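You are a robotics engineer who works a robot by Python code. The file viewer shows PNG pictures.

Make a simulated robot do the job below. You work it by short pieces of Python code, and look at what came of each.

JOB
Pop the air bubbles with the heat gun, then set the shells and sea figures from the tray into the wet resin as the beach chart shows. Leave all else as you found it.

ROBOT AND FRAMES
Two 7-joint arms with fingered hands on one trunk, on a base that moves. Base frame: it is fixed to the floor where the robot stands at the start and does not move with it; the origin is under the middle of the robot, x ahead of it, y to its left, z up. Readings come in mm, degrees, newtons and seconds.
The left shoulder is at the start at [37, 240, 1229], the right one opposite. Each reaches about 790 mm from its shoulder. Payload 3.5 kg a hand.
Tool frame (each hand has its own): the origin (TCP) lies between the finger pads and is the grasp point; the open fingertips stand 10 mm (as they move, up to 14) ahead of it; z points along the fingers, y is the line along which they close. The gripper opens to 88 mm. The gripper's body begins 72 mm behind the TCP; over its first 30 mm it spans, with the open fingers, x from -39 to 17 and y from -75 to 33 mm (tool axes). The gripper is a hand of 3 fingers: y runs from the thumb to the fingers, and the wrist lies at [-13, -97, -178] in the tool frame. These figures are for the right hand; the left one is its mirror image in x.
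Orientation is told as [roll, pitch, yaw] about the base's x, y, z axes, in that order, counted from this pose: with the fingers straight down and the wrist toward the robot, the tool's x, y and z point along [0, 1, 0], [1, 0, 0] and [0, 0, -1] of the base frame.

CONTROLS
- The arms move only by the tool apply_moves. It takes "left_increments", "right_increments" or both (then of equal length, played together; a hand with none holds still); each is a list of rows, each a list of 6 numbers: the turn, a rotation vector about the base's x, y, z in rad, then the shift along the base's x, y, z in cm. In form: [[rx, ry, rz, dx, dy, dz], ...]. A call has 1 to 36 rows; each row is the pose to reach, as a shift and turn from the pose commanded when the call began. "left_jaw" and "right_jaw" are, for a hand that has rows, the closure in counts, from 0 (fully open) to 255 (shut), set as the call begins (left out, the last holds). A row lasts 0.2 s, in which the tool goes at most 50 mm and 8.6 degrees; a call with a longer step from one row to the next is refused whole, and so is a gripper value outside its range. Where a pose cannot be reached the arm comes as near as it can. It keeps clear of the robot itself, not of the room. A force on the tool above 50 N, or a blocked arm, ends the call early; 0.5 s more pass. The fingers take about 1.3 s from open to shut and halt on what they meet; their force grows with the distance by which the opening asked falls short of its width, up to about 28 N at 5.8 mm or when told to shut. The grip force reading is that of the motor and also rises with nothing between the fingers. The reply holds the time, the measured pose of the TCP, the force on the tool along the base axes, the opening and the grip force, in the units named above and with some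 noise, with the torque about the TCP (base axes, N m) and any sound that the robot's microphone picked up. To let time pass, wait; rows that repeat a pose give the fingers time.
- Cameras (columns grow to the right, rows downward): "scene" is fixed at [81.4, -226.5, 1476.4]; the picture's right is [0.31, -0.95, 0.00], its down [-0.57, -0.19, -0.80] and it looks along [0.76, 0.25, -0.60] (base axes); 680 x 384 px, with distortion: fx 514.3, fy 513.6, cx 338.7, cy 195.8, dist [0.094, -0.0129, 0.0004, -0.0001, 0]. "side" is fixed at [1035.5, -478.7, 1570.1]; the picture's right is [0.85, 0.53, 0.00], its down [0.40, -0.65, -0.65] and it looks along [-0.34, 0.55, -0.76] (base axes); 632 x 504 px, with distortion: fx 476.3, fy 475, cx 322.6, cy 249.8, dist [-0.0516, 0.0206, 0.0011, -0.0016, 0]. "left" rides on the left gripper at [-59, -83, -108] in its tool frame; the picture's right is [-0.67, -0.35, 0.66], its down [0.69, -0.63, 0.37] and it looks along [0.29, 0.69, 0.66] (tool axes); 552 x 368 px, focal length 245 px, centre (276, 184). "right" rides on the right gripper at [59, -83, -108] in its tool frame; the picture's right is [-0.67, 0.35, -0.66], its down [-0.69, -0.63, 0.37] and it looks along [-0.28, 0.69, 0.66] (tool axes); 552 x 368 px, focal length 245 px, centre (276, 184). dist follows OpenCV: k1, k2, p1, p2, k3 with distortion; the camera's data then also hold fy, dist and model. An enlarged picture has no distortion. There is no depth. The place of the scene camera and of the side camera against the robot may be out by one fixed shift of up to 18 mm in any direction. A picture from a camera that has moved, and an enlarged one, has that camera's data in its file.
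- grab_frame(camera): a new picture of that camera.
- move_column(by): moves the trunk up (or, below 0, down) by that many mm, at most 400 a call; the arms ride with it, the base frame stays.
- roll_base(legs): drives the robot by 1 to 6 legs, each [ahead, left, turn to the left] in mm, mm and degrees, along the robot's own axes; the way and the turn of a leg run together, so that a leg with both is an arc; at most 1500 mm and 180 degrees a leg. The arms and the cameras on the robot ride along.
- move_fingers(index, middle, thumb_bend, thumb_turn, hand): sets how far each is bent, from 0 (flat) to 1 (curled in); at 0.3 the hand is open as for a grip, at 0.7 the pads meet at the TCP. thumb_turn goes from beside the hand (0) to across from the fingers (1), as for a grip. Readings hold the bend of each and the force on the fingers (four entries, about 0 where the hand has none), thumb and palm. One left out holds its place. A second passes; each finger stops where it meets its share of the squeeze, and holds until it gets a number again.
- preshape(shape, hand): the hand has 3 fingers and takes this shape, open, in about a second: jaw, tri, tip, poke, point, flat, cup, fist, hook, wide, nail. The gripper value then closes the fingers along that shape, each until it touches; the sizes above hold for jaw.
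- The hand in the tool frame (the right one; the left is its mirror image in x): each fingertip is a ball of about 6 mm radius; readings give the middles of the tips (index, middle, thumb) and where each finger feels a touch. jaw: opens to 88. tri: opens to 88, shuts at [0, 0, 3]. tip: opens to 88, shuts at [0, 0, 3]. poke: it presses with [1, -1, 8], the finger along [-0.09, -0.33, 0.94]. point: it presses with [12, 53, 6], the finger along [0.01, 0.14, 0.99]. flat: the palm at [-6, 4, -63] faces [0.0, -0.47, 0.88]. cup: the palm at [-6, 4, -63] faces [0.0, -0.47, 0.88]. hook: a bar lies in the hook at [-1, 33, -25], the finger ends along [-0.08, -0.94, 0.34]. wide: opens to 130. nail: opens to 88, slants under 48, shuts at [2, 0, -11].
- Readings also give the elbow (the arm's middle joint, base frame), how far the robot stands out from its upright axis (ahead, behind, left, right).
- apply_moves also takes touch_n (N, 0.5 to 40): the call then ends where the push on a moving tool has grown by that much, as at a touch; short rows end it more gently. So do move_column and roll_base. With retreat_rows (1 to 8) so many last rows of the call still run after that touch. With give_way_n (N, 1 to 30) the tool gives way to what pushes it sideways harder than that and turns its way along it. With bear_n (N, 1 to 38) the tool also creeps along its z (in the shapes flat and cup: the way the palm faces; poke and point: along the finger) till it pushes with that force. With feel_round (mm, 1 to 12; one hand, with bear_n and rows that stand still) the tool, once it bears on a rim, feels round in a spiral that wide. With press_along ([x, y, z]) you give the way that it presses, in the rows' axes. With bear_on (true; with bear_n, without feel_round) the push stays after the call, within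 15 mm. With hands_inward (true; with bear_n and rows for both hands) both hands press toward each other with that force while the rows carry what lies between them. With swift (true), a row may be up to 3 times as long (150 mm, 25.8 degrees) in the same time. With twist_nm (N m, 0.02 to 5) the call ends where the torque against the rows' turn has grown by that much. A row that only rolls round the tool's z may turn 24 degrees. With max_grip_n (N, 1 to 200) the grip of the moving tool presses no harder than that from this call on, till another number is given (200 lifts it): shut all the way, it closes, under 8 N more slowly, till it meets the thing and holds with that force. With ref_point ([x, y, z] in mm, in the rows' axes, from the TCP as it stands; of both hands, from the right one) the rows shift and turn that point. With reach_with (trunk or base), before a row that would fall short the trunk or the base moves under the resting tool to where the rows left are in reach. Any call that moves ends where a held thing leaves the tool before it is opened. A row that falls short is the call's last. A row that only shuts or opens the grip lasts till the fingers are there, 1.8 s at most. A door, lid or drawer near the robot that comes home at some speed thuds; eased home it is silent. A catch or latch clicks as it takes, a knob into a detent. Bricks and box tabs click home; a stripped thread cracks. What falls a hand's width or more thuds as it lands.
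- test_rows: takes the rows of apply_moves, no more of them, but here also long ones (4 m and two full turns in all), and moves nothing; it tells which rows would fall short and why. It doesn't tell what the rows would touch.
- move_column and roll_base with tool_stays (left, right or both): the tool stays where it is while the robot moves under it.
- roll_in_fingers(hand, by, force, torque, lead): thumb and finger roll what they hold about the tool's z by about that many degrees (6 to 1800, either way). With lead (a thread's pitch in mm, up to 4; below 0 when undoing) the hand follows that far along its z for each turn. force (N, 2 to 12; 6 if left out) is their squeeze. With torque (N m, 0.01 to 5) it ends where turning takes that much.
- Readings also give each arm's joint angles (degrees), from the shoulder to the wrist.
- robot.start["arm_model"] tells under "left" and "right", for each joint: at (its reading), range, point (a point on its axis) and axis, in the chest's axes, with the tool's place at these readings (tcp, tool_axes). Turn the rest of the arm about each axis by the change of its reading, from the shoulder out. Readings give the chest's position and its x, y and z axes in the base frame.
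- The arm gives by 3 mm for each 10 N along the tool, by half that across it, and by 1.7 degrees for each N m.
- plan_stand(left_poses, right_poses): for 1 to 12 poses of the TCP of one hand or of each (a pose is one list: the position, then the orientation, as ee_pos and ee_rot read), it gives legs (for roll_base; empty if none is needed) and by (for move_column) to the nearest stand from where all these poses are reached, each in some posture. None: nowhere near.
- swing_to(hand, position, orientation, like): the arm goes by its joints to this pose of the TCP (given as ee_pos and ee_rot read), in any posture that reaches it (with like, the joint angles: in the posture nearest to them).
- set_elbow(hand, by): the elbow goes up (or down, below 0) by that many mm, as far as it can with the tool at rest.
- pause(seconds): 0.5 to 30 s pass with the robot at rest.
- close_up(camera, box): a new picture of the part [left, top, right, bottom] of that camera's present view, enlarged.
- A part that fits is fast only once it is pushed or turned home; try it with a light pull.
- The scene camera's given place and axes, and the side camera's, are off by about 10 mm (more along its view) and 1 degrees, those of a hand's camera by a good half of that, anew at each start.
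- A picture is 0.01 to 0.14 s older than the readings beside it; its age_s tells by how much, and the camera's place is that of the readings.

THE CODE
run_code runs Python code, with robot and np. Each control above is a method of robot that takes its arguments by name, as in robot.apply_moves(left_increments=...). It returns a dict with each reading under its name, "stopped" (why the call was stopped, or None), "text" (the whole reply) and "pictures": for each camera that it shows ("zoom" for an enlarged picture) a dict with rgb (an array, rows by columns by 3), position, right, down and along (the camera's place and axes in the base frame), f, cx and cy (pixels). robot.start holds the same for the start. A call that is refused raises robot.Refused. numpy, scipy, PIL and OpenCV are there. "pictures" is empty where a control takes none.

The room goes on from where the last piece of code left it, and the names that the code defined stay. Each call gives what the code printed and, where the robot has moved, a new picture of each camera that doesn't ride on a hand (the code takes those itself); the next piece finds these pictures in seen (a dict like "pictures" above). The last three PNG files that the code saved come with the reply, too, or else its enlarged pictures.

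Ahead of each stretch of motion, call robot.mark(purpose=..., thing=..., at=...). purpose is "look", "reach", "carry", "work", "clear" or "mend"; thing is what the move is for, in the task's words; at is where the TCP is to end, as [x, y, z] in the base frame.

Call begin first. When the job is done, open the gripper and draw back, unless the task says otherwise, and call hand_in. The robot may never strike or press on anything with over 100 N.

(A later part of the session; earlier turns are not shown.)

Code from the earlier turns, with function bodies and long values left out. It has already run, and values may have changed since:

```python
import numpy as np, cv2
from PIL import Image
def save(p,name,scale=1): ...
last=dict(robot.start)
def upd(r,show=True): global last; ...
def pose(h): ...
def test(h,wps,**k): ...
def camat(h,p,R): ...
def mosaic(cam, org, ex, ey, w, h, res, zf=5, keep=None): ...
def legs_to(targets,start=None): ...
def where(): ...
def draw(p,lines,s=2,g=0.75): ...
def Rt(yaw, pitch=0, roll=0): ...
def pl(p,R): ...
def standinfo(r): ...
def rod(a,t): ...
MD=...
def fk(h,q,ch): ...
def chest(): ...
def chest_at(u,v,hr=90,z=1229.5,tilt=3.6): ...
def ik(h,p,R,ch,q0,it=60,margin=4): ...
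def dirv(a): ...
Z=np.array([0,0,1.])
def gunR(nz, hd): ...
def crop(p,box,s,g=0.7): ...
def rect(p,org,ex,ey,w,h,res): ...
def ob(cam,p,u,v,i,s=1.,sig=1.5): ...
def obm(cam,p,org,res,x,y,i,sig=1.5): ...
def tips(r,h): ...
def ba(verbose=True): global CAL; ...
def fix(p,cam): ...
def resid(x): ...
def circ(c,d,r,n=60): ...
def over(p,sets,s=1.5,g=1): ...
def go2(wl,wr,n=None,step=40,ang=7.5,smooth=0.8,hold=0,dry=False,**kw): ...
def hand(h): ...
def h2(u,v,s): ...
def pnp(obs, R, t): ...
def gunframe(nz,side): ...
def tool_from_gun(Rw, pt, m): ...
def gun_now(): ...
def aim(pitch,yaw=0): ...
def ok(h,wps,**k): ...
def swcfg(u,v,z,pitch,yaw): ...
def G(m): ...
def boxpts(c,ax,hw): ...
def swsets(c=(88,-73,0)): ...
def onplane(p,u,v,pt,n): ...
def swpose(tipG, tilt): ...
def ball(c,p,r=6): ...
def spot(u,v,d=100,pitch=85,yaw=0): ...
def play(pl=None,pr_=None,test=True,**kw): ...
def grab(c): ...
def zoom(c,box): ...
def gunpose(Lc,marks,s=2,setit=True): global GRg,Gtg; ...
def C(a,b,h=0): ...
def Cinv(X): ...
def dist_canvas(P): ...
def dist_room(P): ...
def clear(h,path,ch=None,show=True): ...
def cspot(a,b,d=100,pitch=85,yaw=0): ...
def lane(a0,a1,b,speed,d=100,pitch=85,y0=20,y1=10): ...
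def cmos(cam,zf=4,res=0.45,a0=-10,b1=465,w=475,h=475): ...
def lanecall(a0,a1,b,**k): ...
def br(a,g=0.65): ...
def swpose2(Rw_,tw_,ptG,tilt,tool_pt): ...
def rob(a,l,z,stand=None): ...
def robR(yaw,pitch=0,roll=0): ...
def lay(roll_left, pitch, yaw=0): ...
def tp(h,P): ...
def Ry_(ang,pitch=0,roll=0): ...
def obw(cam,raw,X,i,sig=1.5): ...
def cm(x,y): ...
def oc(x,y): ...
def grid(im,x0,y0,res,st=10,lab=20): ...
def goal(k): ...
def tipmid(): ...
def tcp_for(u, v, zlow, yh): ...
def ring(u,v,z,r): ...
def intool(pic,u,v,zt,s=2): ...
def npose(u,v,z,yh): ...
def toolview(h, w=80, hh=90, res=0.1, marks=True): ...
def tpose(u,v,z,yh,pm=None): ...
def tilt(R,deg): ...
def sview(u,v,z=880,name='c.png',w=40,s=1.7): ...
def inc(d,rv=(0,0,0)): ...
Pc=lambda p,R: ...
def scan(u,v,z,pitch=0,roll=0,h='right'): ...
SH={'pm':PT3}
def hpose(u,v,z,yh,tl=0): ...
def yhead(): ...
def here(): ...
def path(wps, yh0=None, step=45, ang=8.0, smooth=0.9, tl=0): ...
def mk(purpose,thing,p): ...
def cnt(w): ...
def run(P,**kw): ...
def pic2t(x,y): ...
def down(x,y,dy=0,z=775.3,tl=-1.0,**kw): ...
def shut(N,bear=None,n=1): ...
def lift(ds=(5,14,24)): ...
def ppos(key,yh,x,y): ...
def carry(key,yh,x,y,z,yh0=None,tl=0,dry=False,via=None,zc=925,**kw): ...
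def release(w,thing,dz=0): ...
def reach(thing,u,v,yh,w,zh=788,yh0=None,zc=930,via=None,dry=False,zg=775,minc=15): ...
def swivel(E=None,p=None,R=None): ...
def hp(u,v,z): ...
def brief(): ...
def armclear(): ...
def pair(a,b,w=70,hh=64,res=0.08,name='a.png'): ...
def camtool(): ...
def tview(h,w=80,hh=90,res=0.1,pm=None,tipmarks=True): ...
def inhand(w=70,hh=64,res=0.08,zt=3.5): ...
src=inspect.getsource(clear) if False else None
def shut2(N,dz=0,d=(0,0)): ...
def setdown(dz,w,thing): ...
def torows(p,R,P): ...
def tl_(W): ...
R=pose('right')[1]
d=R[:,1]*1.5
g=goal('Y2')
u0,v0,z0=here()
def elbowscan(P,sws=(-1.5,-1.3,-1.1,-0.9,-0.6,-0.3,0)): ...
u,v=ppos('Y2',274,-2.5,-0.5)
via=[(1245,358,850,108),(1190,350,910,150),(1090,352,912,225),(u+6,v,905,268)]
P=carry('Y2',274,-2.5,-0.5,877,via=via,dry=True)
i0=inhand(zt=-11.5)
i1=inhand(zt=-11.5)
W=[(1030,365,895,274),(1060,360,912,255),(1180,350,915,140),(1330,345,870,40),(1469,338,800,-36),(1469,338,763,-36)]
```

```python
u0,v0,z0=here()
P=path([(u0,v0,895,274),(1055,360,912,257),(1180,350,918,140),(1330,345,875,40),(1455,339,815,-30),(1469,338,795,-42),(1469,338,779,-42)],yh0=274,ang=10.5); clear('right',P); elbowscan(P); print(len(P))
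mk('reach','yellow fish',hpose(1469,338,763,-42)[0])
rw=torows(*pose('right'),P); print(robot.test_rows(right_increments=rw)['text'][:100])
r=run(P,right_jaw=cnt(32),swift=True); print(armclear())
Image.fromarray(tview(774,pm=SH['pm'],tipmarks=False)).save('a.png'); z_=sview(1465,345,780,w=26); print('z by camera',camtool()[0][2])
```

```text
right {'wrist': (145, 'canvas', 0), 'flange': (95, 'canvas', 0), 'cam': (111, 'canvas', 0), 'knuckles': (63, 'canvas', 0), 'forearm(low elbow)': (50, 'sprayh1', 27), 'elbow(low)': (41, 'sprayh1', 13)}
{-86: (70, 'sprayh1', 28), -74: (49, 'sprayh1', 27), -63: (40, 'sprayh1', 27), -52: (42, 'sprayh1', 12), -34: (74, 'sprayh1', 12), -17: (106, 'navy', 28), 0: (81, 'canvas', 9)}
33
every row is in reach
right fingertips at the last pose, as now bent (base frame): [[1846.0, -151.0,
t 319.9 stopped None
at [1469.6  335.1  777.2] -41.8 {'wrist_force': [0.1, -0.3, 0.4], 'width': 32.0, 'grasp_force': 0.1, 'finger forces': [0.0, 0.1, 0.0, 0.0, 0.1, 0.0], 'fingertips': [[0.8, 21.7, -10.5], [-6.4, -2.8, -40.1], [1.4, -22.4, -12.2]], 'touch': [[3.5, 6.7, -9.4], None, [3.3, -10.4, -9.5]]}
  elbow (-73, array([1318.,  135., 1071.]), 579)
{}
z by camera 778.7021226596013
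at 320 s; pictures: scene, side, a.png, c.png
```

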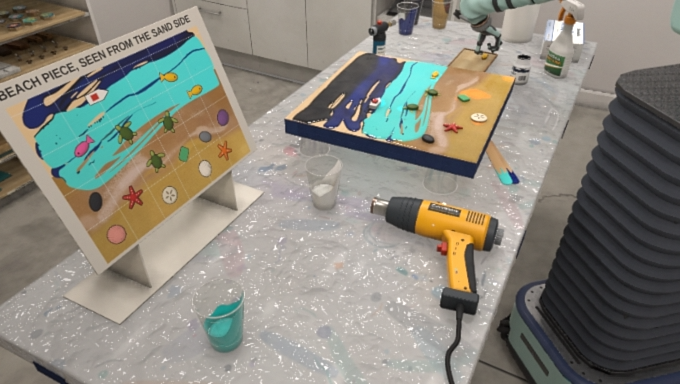

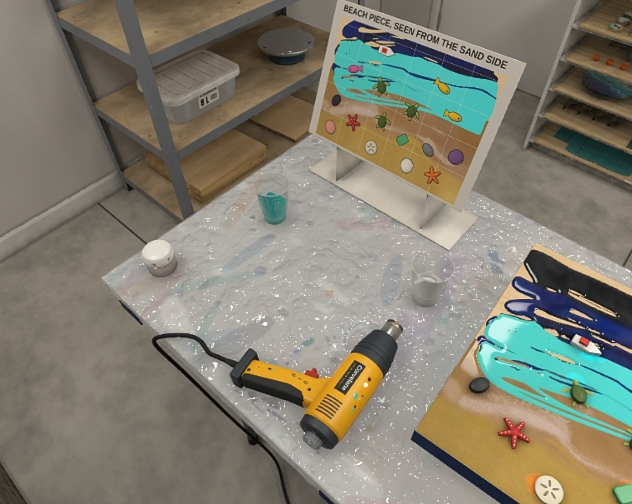

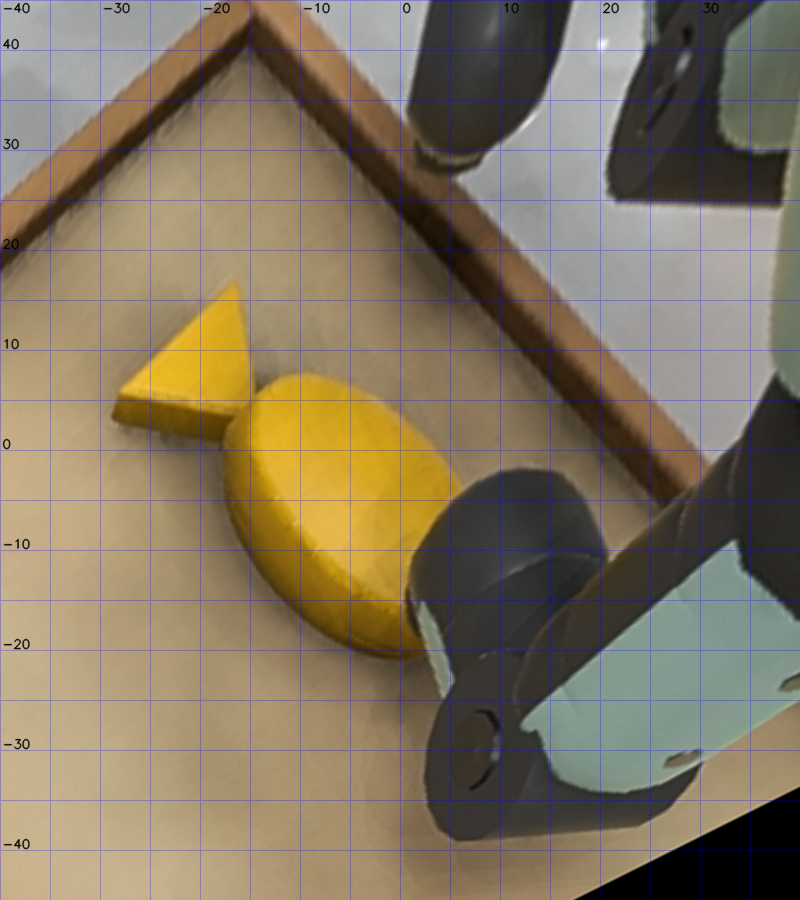

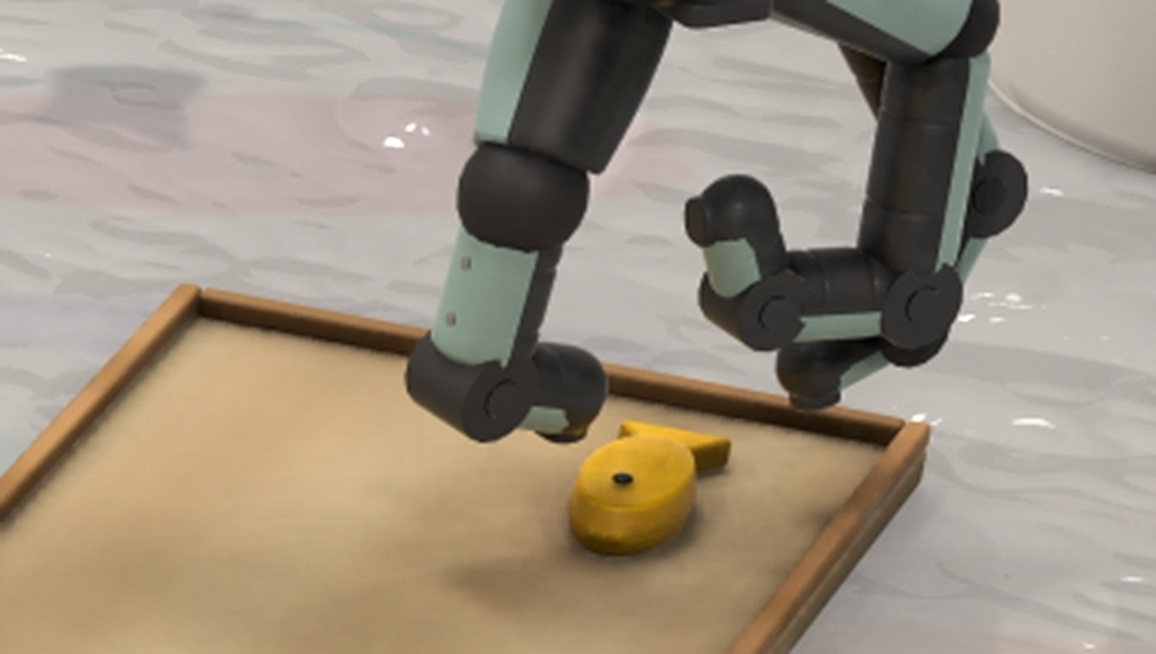

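```python
import inspect
print(here(), yhead())
```

```text
[1469.6  335.1  777.2] -41.75000000000001
at 320 s; pictures: none, as the robot has not moved
```

```python
im=tview(770,pm=SH['pm'],tipmarks=True); Image.fromarray(im).save('a.png')
s=grab('scene'); save(s,'b.png',1.7)
s=grab('side'); save(s,'c.png',1.7)
print(last['right_fingertips'], last['right_elbow'])
```

```text
[[0.8, 21.7, -10.5], [-6.4, -2.8, -40.1], [1.4, -22.4, -12.2]] [1650.8, -309.9, 1070.7]
at 320 s; pictures: a.png, b.png, c.png
```

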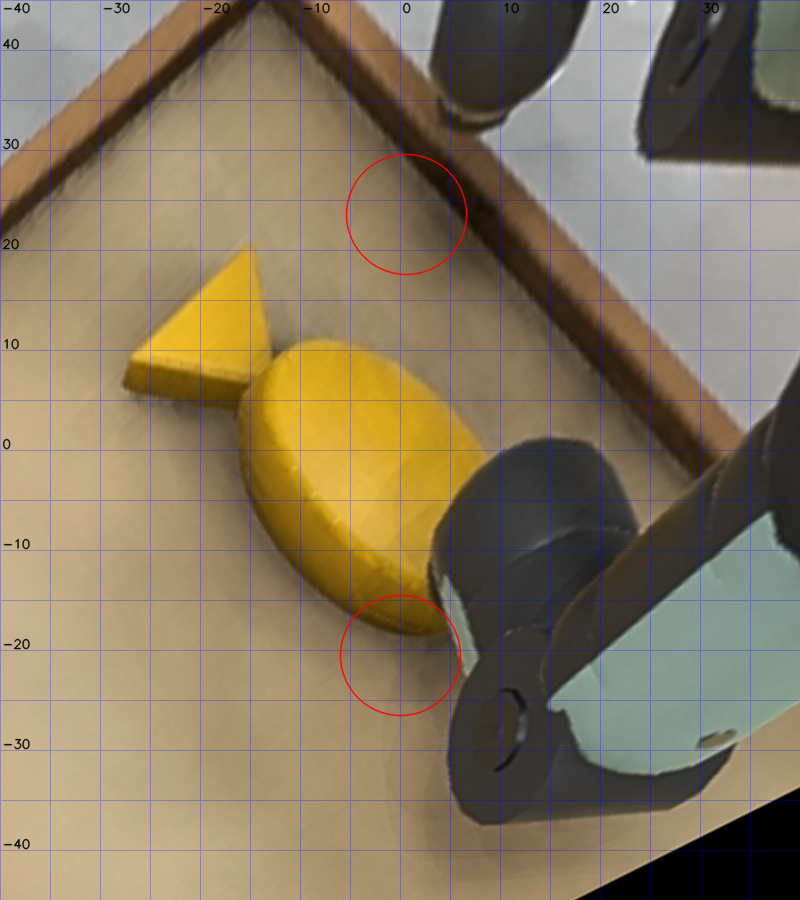

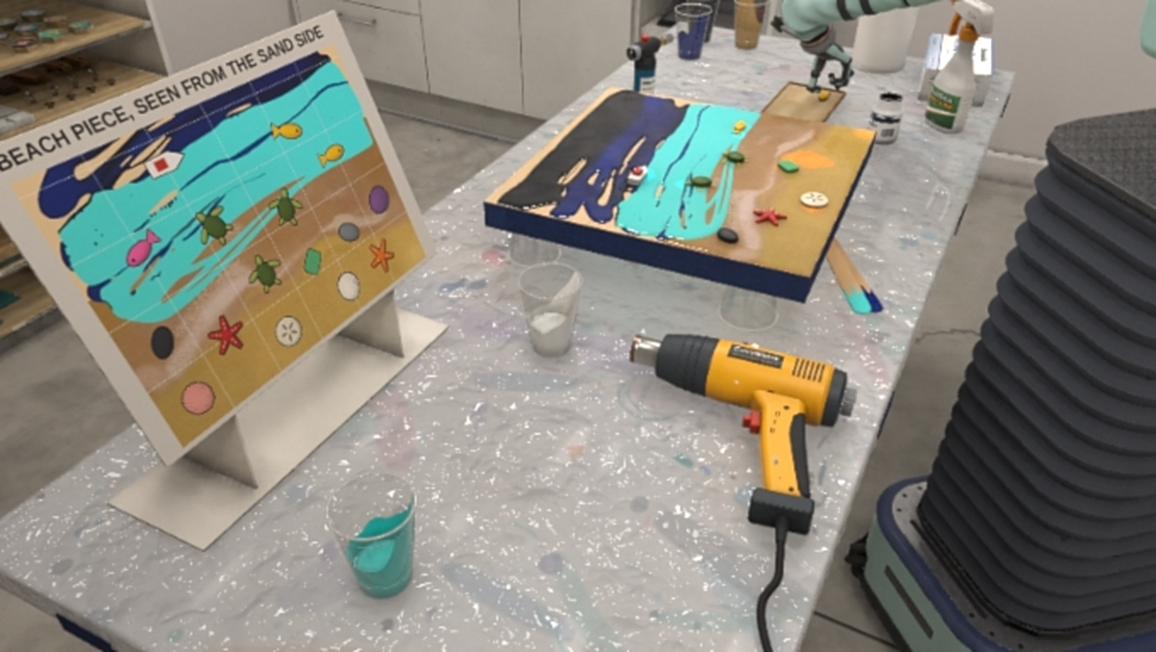

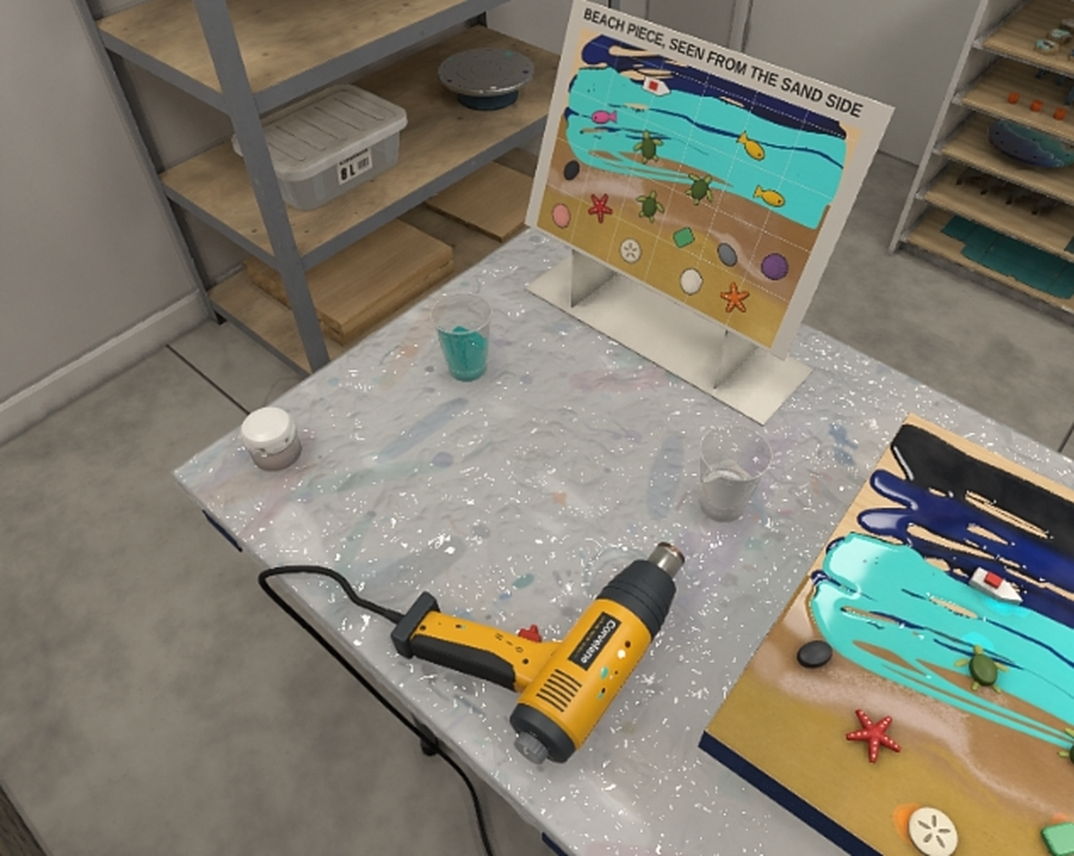

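```python
u,v=pic2t(-2.0,-4.5); print(u,v)
tl_([(u,v,762.5,-41.8),(u,v,763.5,-20),(u,v,763.5,8)])
mk('reach','yellow fish',hpose(u,v,762.5,-41.8)[0])
down(-2.0,-4.5,0,z=763.0,tl=0)
im=tview(770,pm=SH['pm'],tipmarks=True); Image.fromarray(im).save('a.png')
print(here(),last['right_force'] if 'right_force' in last else [k for k in last if 'right' in k])
```

```text
1467.5947276185766 339.55798078116766
every row is in reach
t 321.5 stopped None
at [1467.4  341.7  763.7] -41.8 {'wrist_force': [0.0, -0.7, 0.4], 'width': 32.0, 'grasp_force': 0.1, 'finger forces': [0.0, 0.0, 0.0, 0.0, 0.0, 0.1], 'fingertips': [[0.8, 21.7, -10.5], [-6.4, -2.8, -40.1], [1.4, -22.4, -12.2]], 'touch': [[3.5, 6.7, -9.4], None, [3.3, -10.4, -9.5]]}
  elbow (-71, array([1290.,  157., 1072.]), 591)
[1467.4  341.7  763.7] ['right_ee_pos', 'right_ee_rot', 'right_wrist_force', 'right_torque', 'right_width', 'right_grasp_force', 'right_shape', 'right_bend', 'right_finger forces', 'right_fingertips', 'right_joint angles', 'right_elbow', 'right hand out of reach, approached as far as the arm can', "right joints allow a turn about the tool's z of", 'right_mean force', 'right_touch', 'the right wrist leant on something, up to 14 N', 'stopped in row 5 (right hand)', 'stopped in row 3 (right hand)', 'stopped in row 9 (right hand)', 'stopped in row 16 (right hand)', 'stopped in row 4 (right hand)']
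at 321 s; pictures: scene, side, a.png
```

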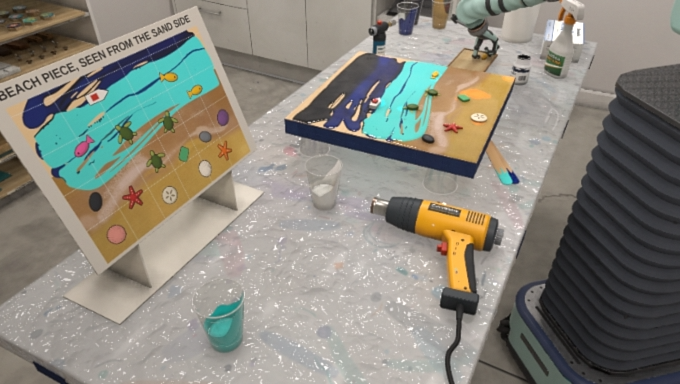

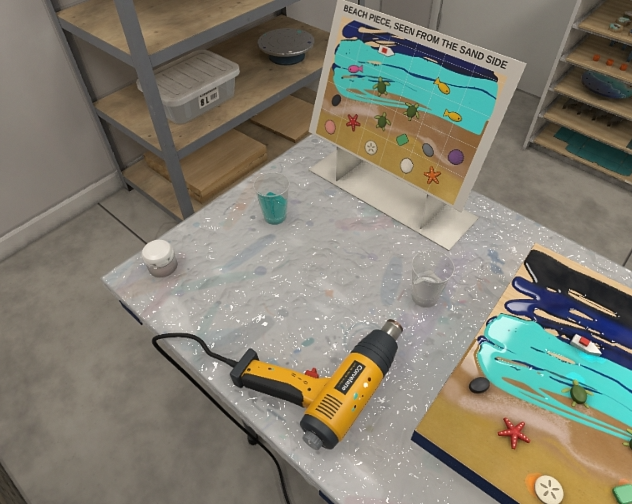

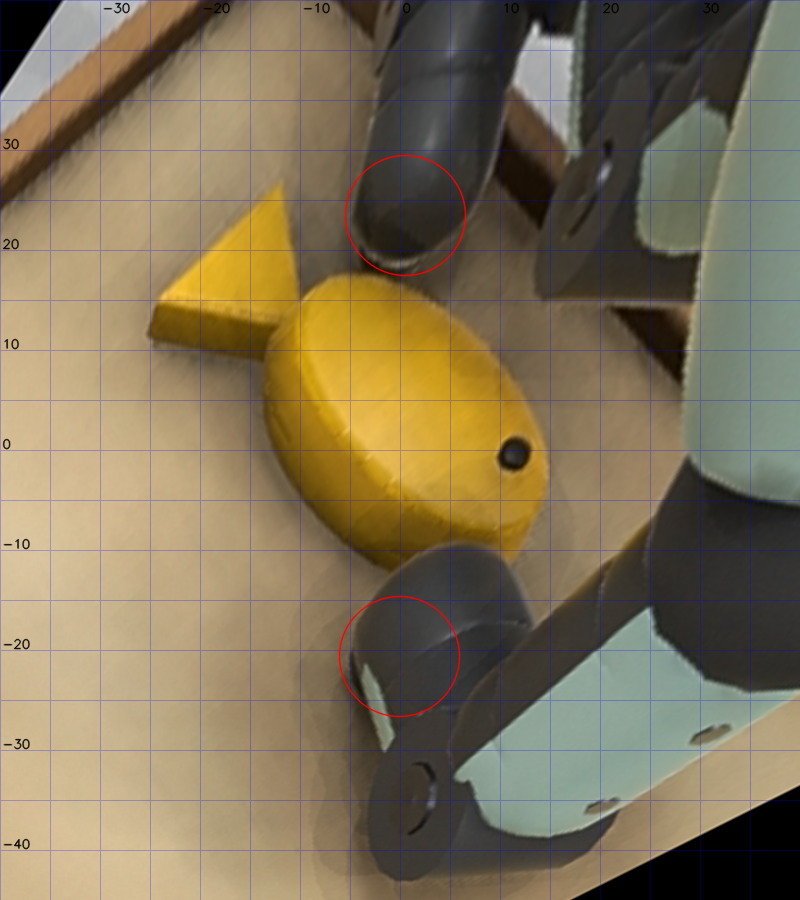

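```python
print(armclear())
mk('work','yellow fish',pose('right')[0])
shut(3)
u,v,z=here()
P=[hpose(u,v,z+0.3,y) for y in (-37,-29,-21,-13,-5,3,8)]
print(tp('right',P), {k:v_[0] for k,v_ in clear('right',P).items()})
run(P)
print(armclear())
im=tview(772,pm=SH['pm'],tipmarks=True); Image.fromarray(im).save('a.png')
```

```text
{}
t 322.6 stopped None
at [1467.3  341.6  764. ] -41.8 {'wrist_force': [0.1, 0.9, 0.6], 'width': 11.5, 'grasp_force': 3.2, 'finger forces': [2.7, 0.0, 0.1, 0.1, 2.4, 0.0], 'fingertips': [[2.0, 9.8, -9.3], [-6.4, -2.8, -40.1], [1.6, -15.4, -10.3]], 'touch': [[-0.3, 5.9, -6.4], None, [-0.8, -10.8, -5.9]]}
  elbow (-70, array([1290.,  157., 1072.]), 590)
right {'wrist': (84, 'navy', 6), 'flange': (75, 'navy', 6), 'cam': (96, 'table', 0), 'knuckles': (48, 'table', 0), 'forearm(low elbow)': (38, 'sprayh1', 6), 'elbow(low)': (47, 'sprayh1', 5)}
every row is in reach {'wrist': 84, 'flange': 75, 'cam': 96, 'knuckles': 48, 'forearm(low elbow)': 38, 'elbow(low)': 47}
t 324.6 stopped None
at [1467.2  342.8  764.2] 8.0 {'wrist_force': [-0.3, -0.4, -0.6], 'width': 12.8, 'grasp_force': 3.0, 'finger forces': [1.4, 0.0, 0.1, 0.0, 1.4, 0.0], 'fingertips': [[1.4, 10.7, -11.3], [-6.5, -2.5, -42.9], [2.0, -15.4, -11.8]], 'touch': [[0.4, 6.4, -8.4], None, [-0.4, -10.7, -9.9]]}
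  elbow (-96, array([1389.,   66., 1091.]), 526)
{'sprayh1': 42, 'sprayh2': 44, 'sprayh3': 55}
at 325 s; pictures: scene, side, a.png
```

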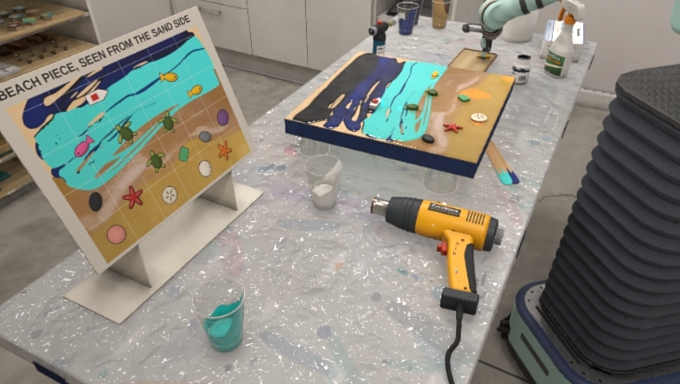

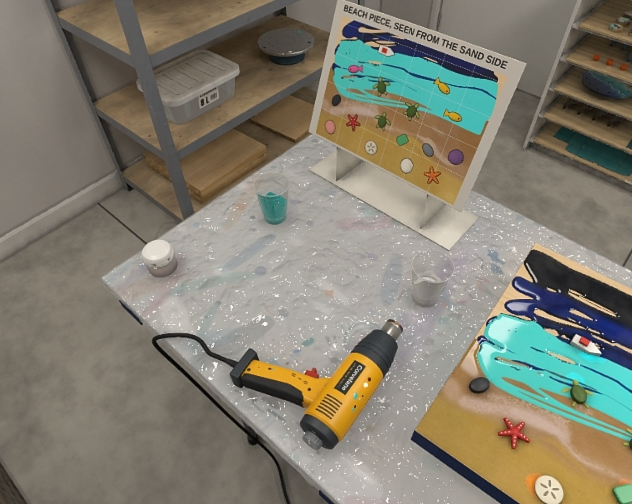

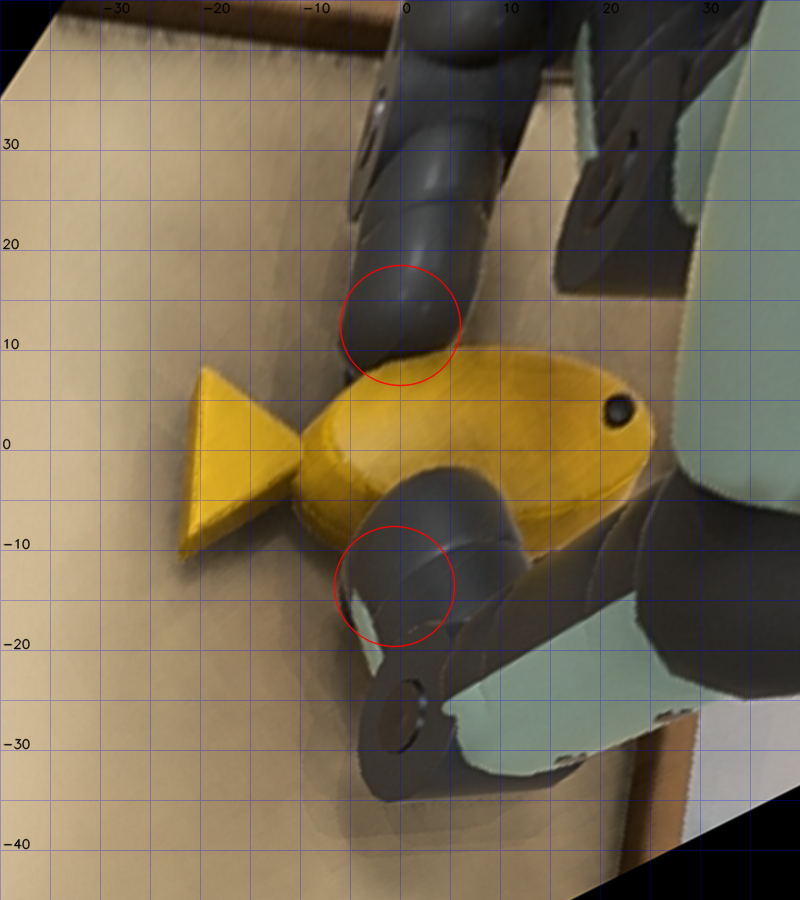

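```python
mk('reach','yellow fish',pose('right')[0])
r=upd(robot.apply_moves(right_increments=[[0]*6],right_jaw=cnt(27))); brief()
im=tview(772,pm=SH['pm'],tipmarks=True); Image.fromarray(im).save('a.png')
```

```text
t 325.6 stopped None
at [1467.1  342.8  764.1] 7.9 {'wrist_force': [-0.1, 0.8, 0.2], 'width': 26.7, 'grasp_force': 0.0, 'finger forces': [0.0, 0.1, 0.0, 0.1, 0.0, 0.1], 'fingertips': [[2.0, 19.4, -10.9], [-7.0, -2.9, -41.5], [1.6, -20.3, -12.1]], 'touch': [[0.4, 6.4, -8.4], None, [-0.4, -10.7, -9.9]]}
  elbow (-96, array([1389.,   66., 1091.]), 526)
at 326 s; pictures: scene, side, a.png
```

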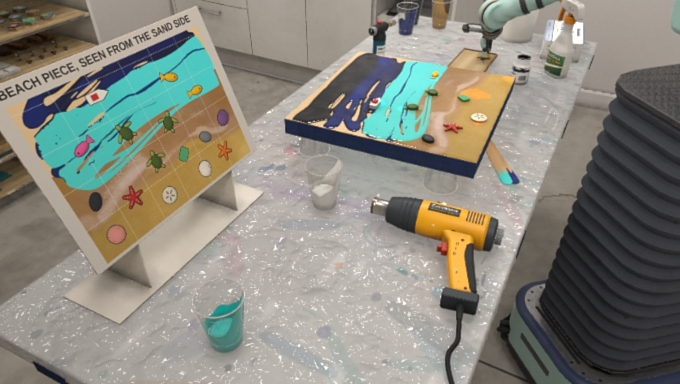

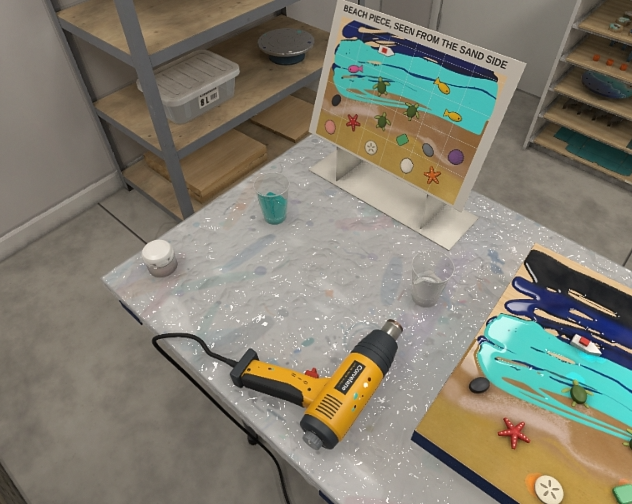

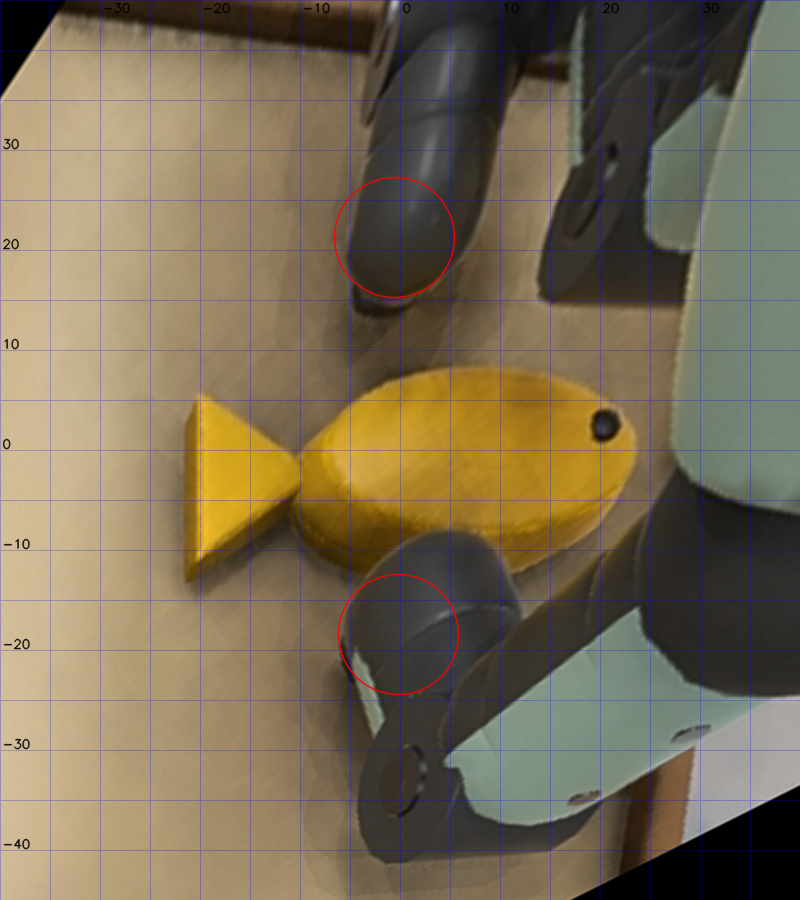

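```python
u,v=pic2t(5.5,-3.0); yh=yhead()
mk('reach','yellow fish',hpose(u,v,762.5,yh)[0])
run([hpose(u,v,763.3,yh),hpose(u,v,762.0,yh)])
shut(5,bear=2.5)
i0=inhand(zt=-8)
mk('carry','yellow fish',pose('right')[0]+Z*20)
lift((5,12,20))
i1=inhand(zt=-8); pair(i0,i1)
```

```text
t 326.2 stopped None
at [1464.5  336.3  761.4] 7.9 {'wrist_force': [0.1, -0.1, -0.2], 'width': 27.1, 'grasp_force': 0.2, 'finger forces': [0.0, 0.0, 0.0, 0.0, 0.0, 0.0], 'fingertips': [[1.5, 18.5, -11.0], [-7.0, -3.3, -40.2], [1.6, -20.3, -12.1]], 'touch': [[0.4, 6.4, -8.4], None, [-0.4, -10.7, -9.9]]}
  elbow (-95, array([1389.,   61., 1088.]), 522)
t 328.0 stopped None
at [1464.6  336.9  760. ] 8.0 {'wrist_force': [-0.7, 0.0, 1.9], 'width': 13.2, 'grasp_force': 4.5, 'finger forces': [5.8, 0.1, 0.1, 0.0, 5.1, 0.0], 'fingertips': [[3.2, 11.3, -11.8], [-6.8, -3.5, -47.7], [2.4, -14.2, -11.9]], 'touch': [[1.4, 7.4, -8.5], None, [1.3, -9.9, -9.9]]}
  elbow (-95, array([1389.,   61., 1087.]), 523)
t 329.1 stopped None
at [1464.4  337.8  780.8] 8.0 {'wrist_force': [-0.4, 0.2, 0.0], 'width': 12.7, 'grasp_force': 5.9, 'finger forces': [4.5, 0.1, 0.0, 0.1, 4.6, 0.0], 'fingertips': [[3.2, 11.3, -11.8], [-6.8, -3.5, -47.7], [2.4, -14.2, -11.9]], 'touch': [[1.6, 6.9, -8.7], None, [0.7, -10.0, -9.2]]}
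  elbow (-95, array([1399.,   59., 1098.]), 511)
at 329 s; pictures: scene, side, a.png
```

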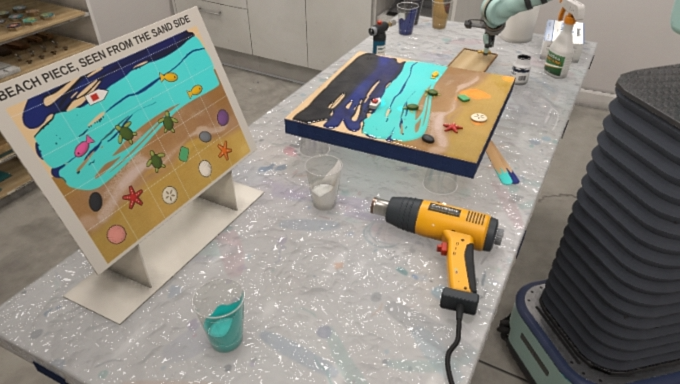

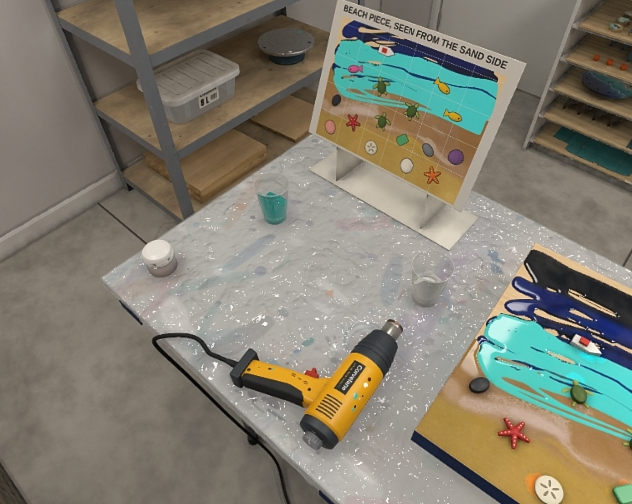

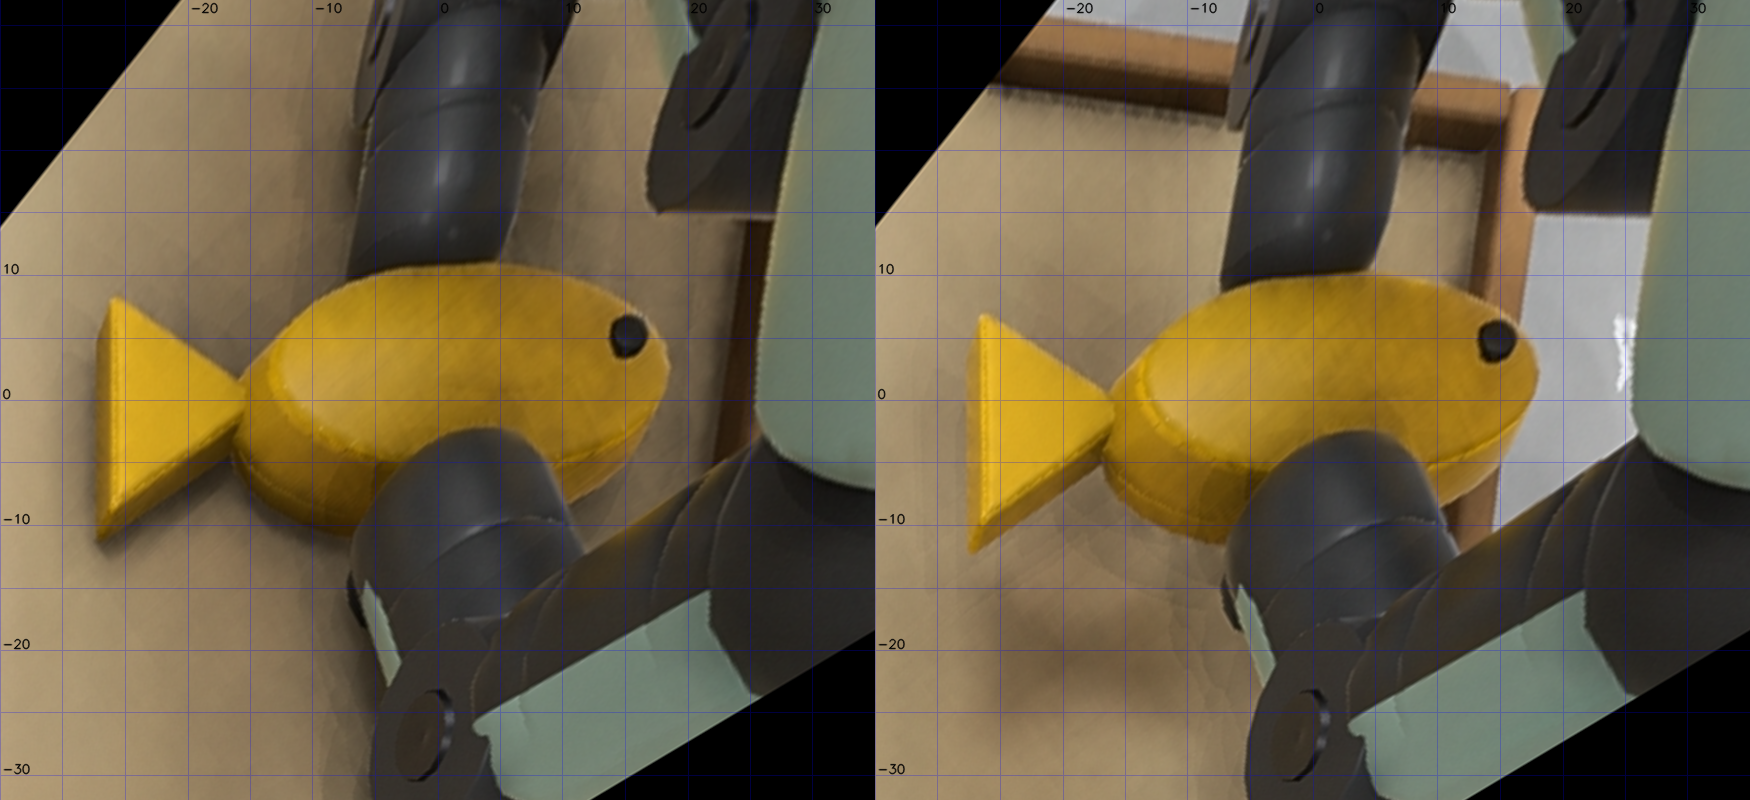

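```python
print(armclear(), goal('Y1'))
u,v=ppos('Y1',70,-2,-1)
mk('carry','yellow fish',hpose(u,v,871,70)[0])
r=carry('Y1',70,-2,-1,877.5)
if r:
    i2=inhand(zt=-8); pair(i1,i2); sview(u,v); print(armclear())
```

```text
{'sprayh1': 44, 'sprayh2': 45, 'sprayh3': 55} (np.float64(979.0029245416431), np.float64(410.7960618338284), -16.95)
right {'wrist': (107, 'navy', 0), 'flange': (82, 'canvas', 16), 'cam': (98, 'canvas', 16), 'knuckles': (50, 'canvas', 16), 'forearm(low elbow)': (34, 'sprayh1', 0), 'elbow(low)': (38, 'sprayh1', 3)}
17 every row is in reach
t 333.3 stopped None
at [981.9 410.1 877.2] 70.6 {'wrist_force': [-0.9, 0.0, 0.2], 'width': 12.4, 'grasp_force': 5.3, 'finger forces': [3.7, 0.0, 0.0, 0.0, 3.7, 0.0], 'fingertips': [[3.2, 9.5, -10.9], [-6.8, -3.5, -47.7], [2.4, -14.2, -11.9]], 'touch': [[1.9, 6.4, -10.2], None, [2.6, -9.8, -11.1]]}
  elbow (-69, array([1222.,  190., 1070.]), 452)
{}
at 333 s; pictures: scene, side, a.png, c.png
```

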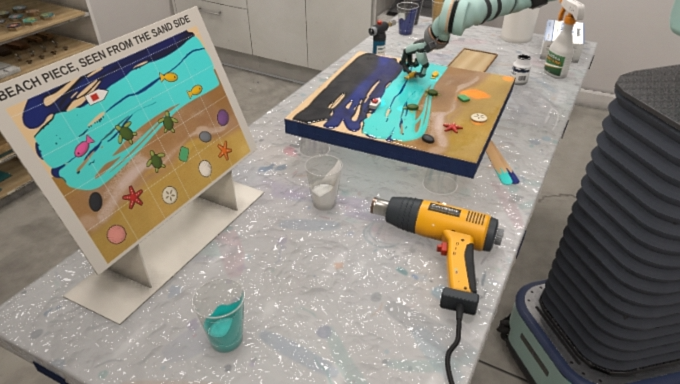

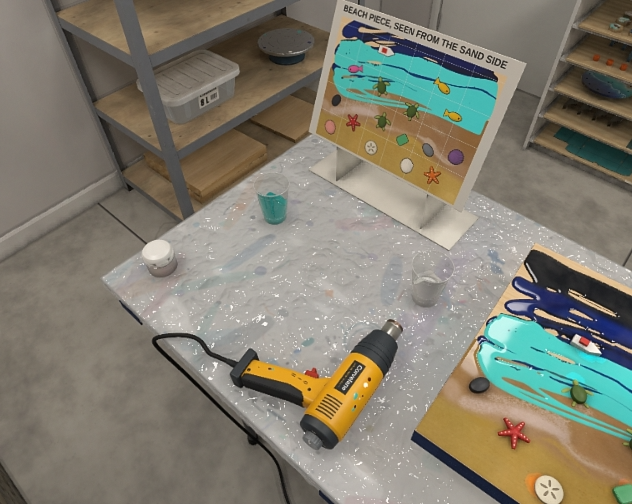

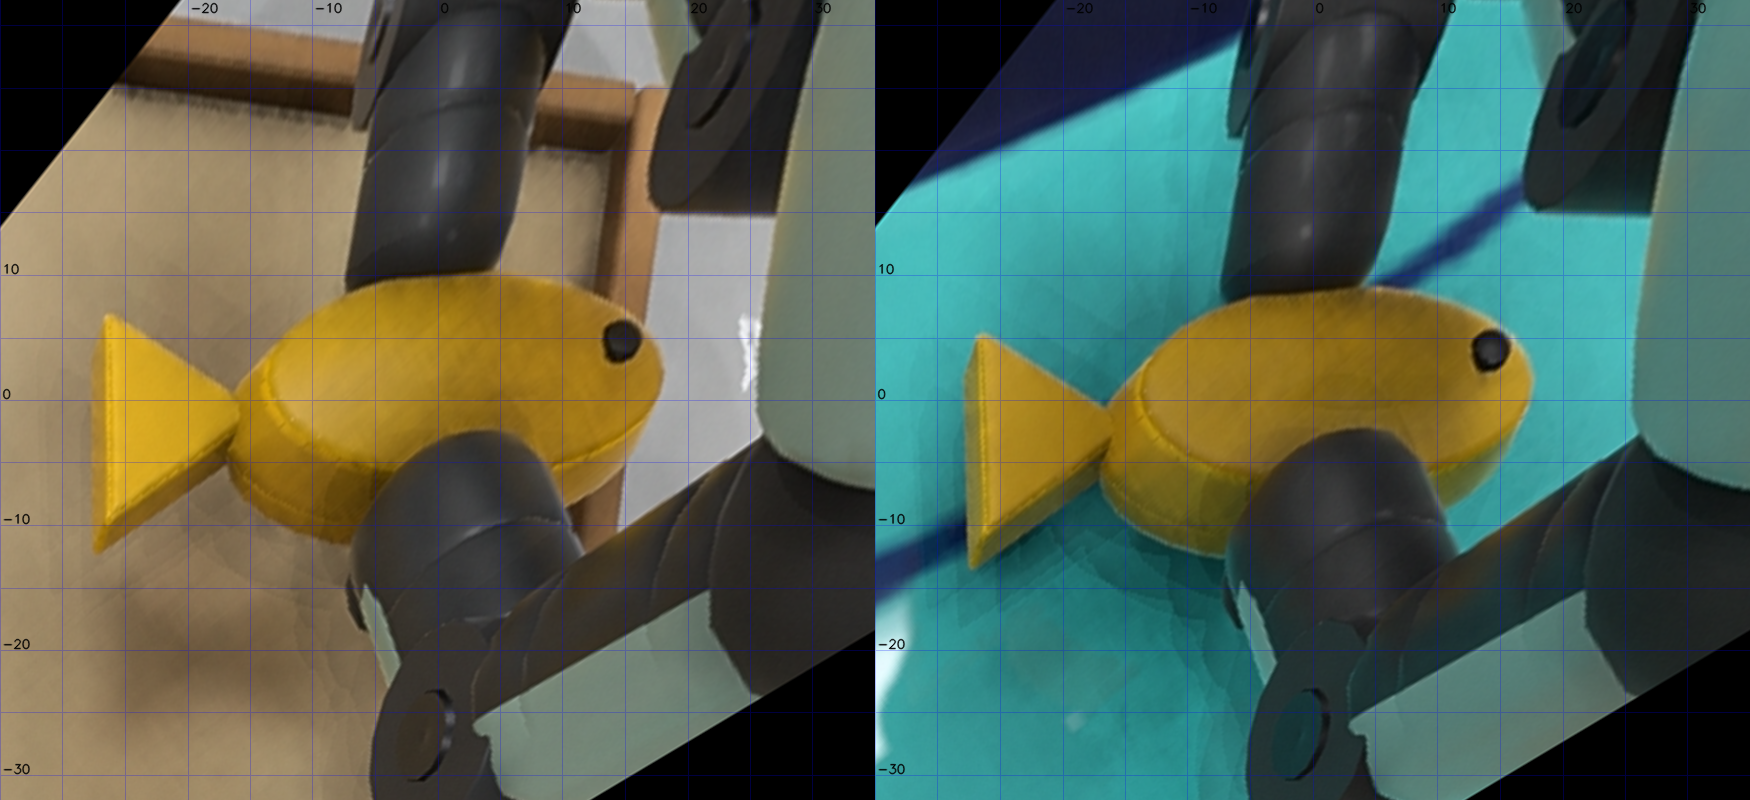

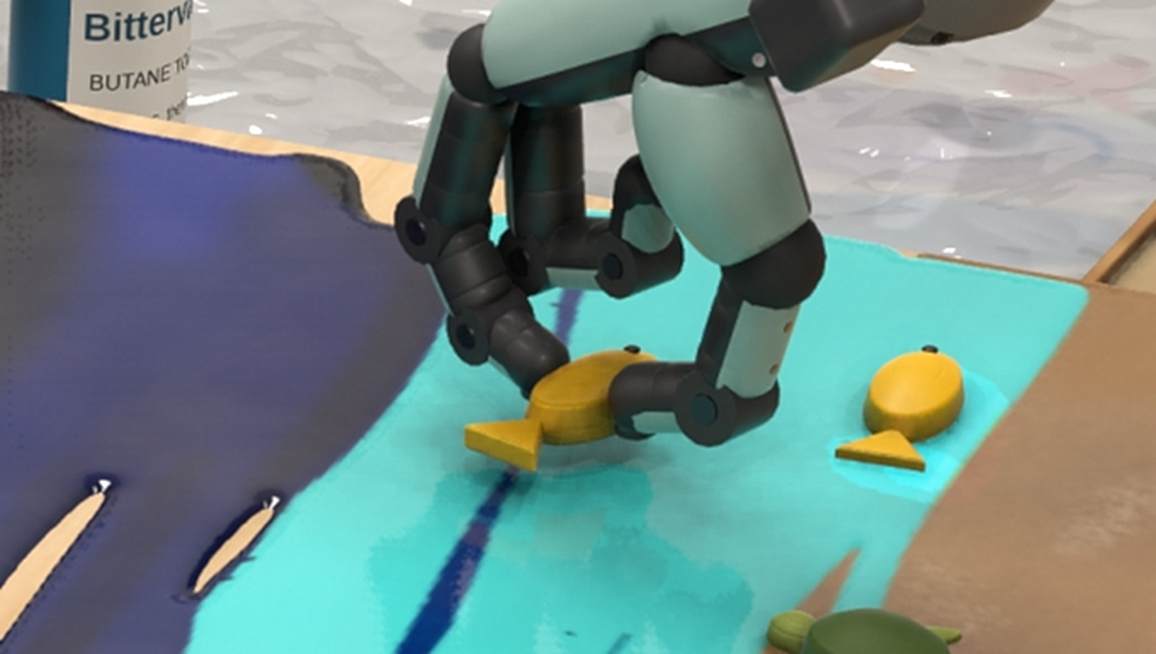

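```python
setdown(6.8,24,'yellow fish')
u,v,_=here(); sview(u,v)
```

```text
t 334.0 stopped None
at [980.4 410.1 870.5] 70.6 {'wrist_force': [1.3, 0.0, 0.1], 'width': 12.4, 'grasp_force': 5.7, 'finger forces': [3.7, 0.0, 0.0, 0.1, 3.7, 0.0], 'fingertips': [[3.2, 9.5, -10.9], [-6.8, -3.5, -47.7], [2.4, -14.2, -11.9]], 'touch': [[1.4, 7.0, -10.2], None, [2.6, -10.3, -11.5]]}
  elbow (-69, array([1219.,  187., 1069.]), 456)
t 335.2 stopped None
at [980.3 410.  870.6] 70.6 {'wrist_force': [-0.2, 0.1, 0.5], 'width': 24.6, 'grasp_force': 0.0, 'finger forces': [0.1, 0.0, 0.0, 0.0, 0.0, 0.1], 'fingertips': [[1.9, 17.9, -10.5], [-7.7, -3.5, -41.9], [0.3, -18.9, -12.0]], 'touch': [[1.4, 7.0, -10.2], None, [2.6, -10.3, -11.5]]}
  elbow (-69, array([1219.,  187., 1069.]), 456)
at 335 s; pictures: scene, side, c.png
```

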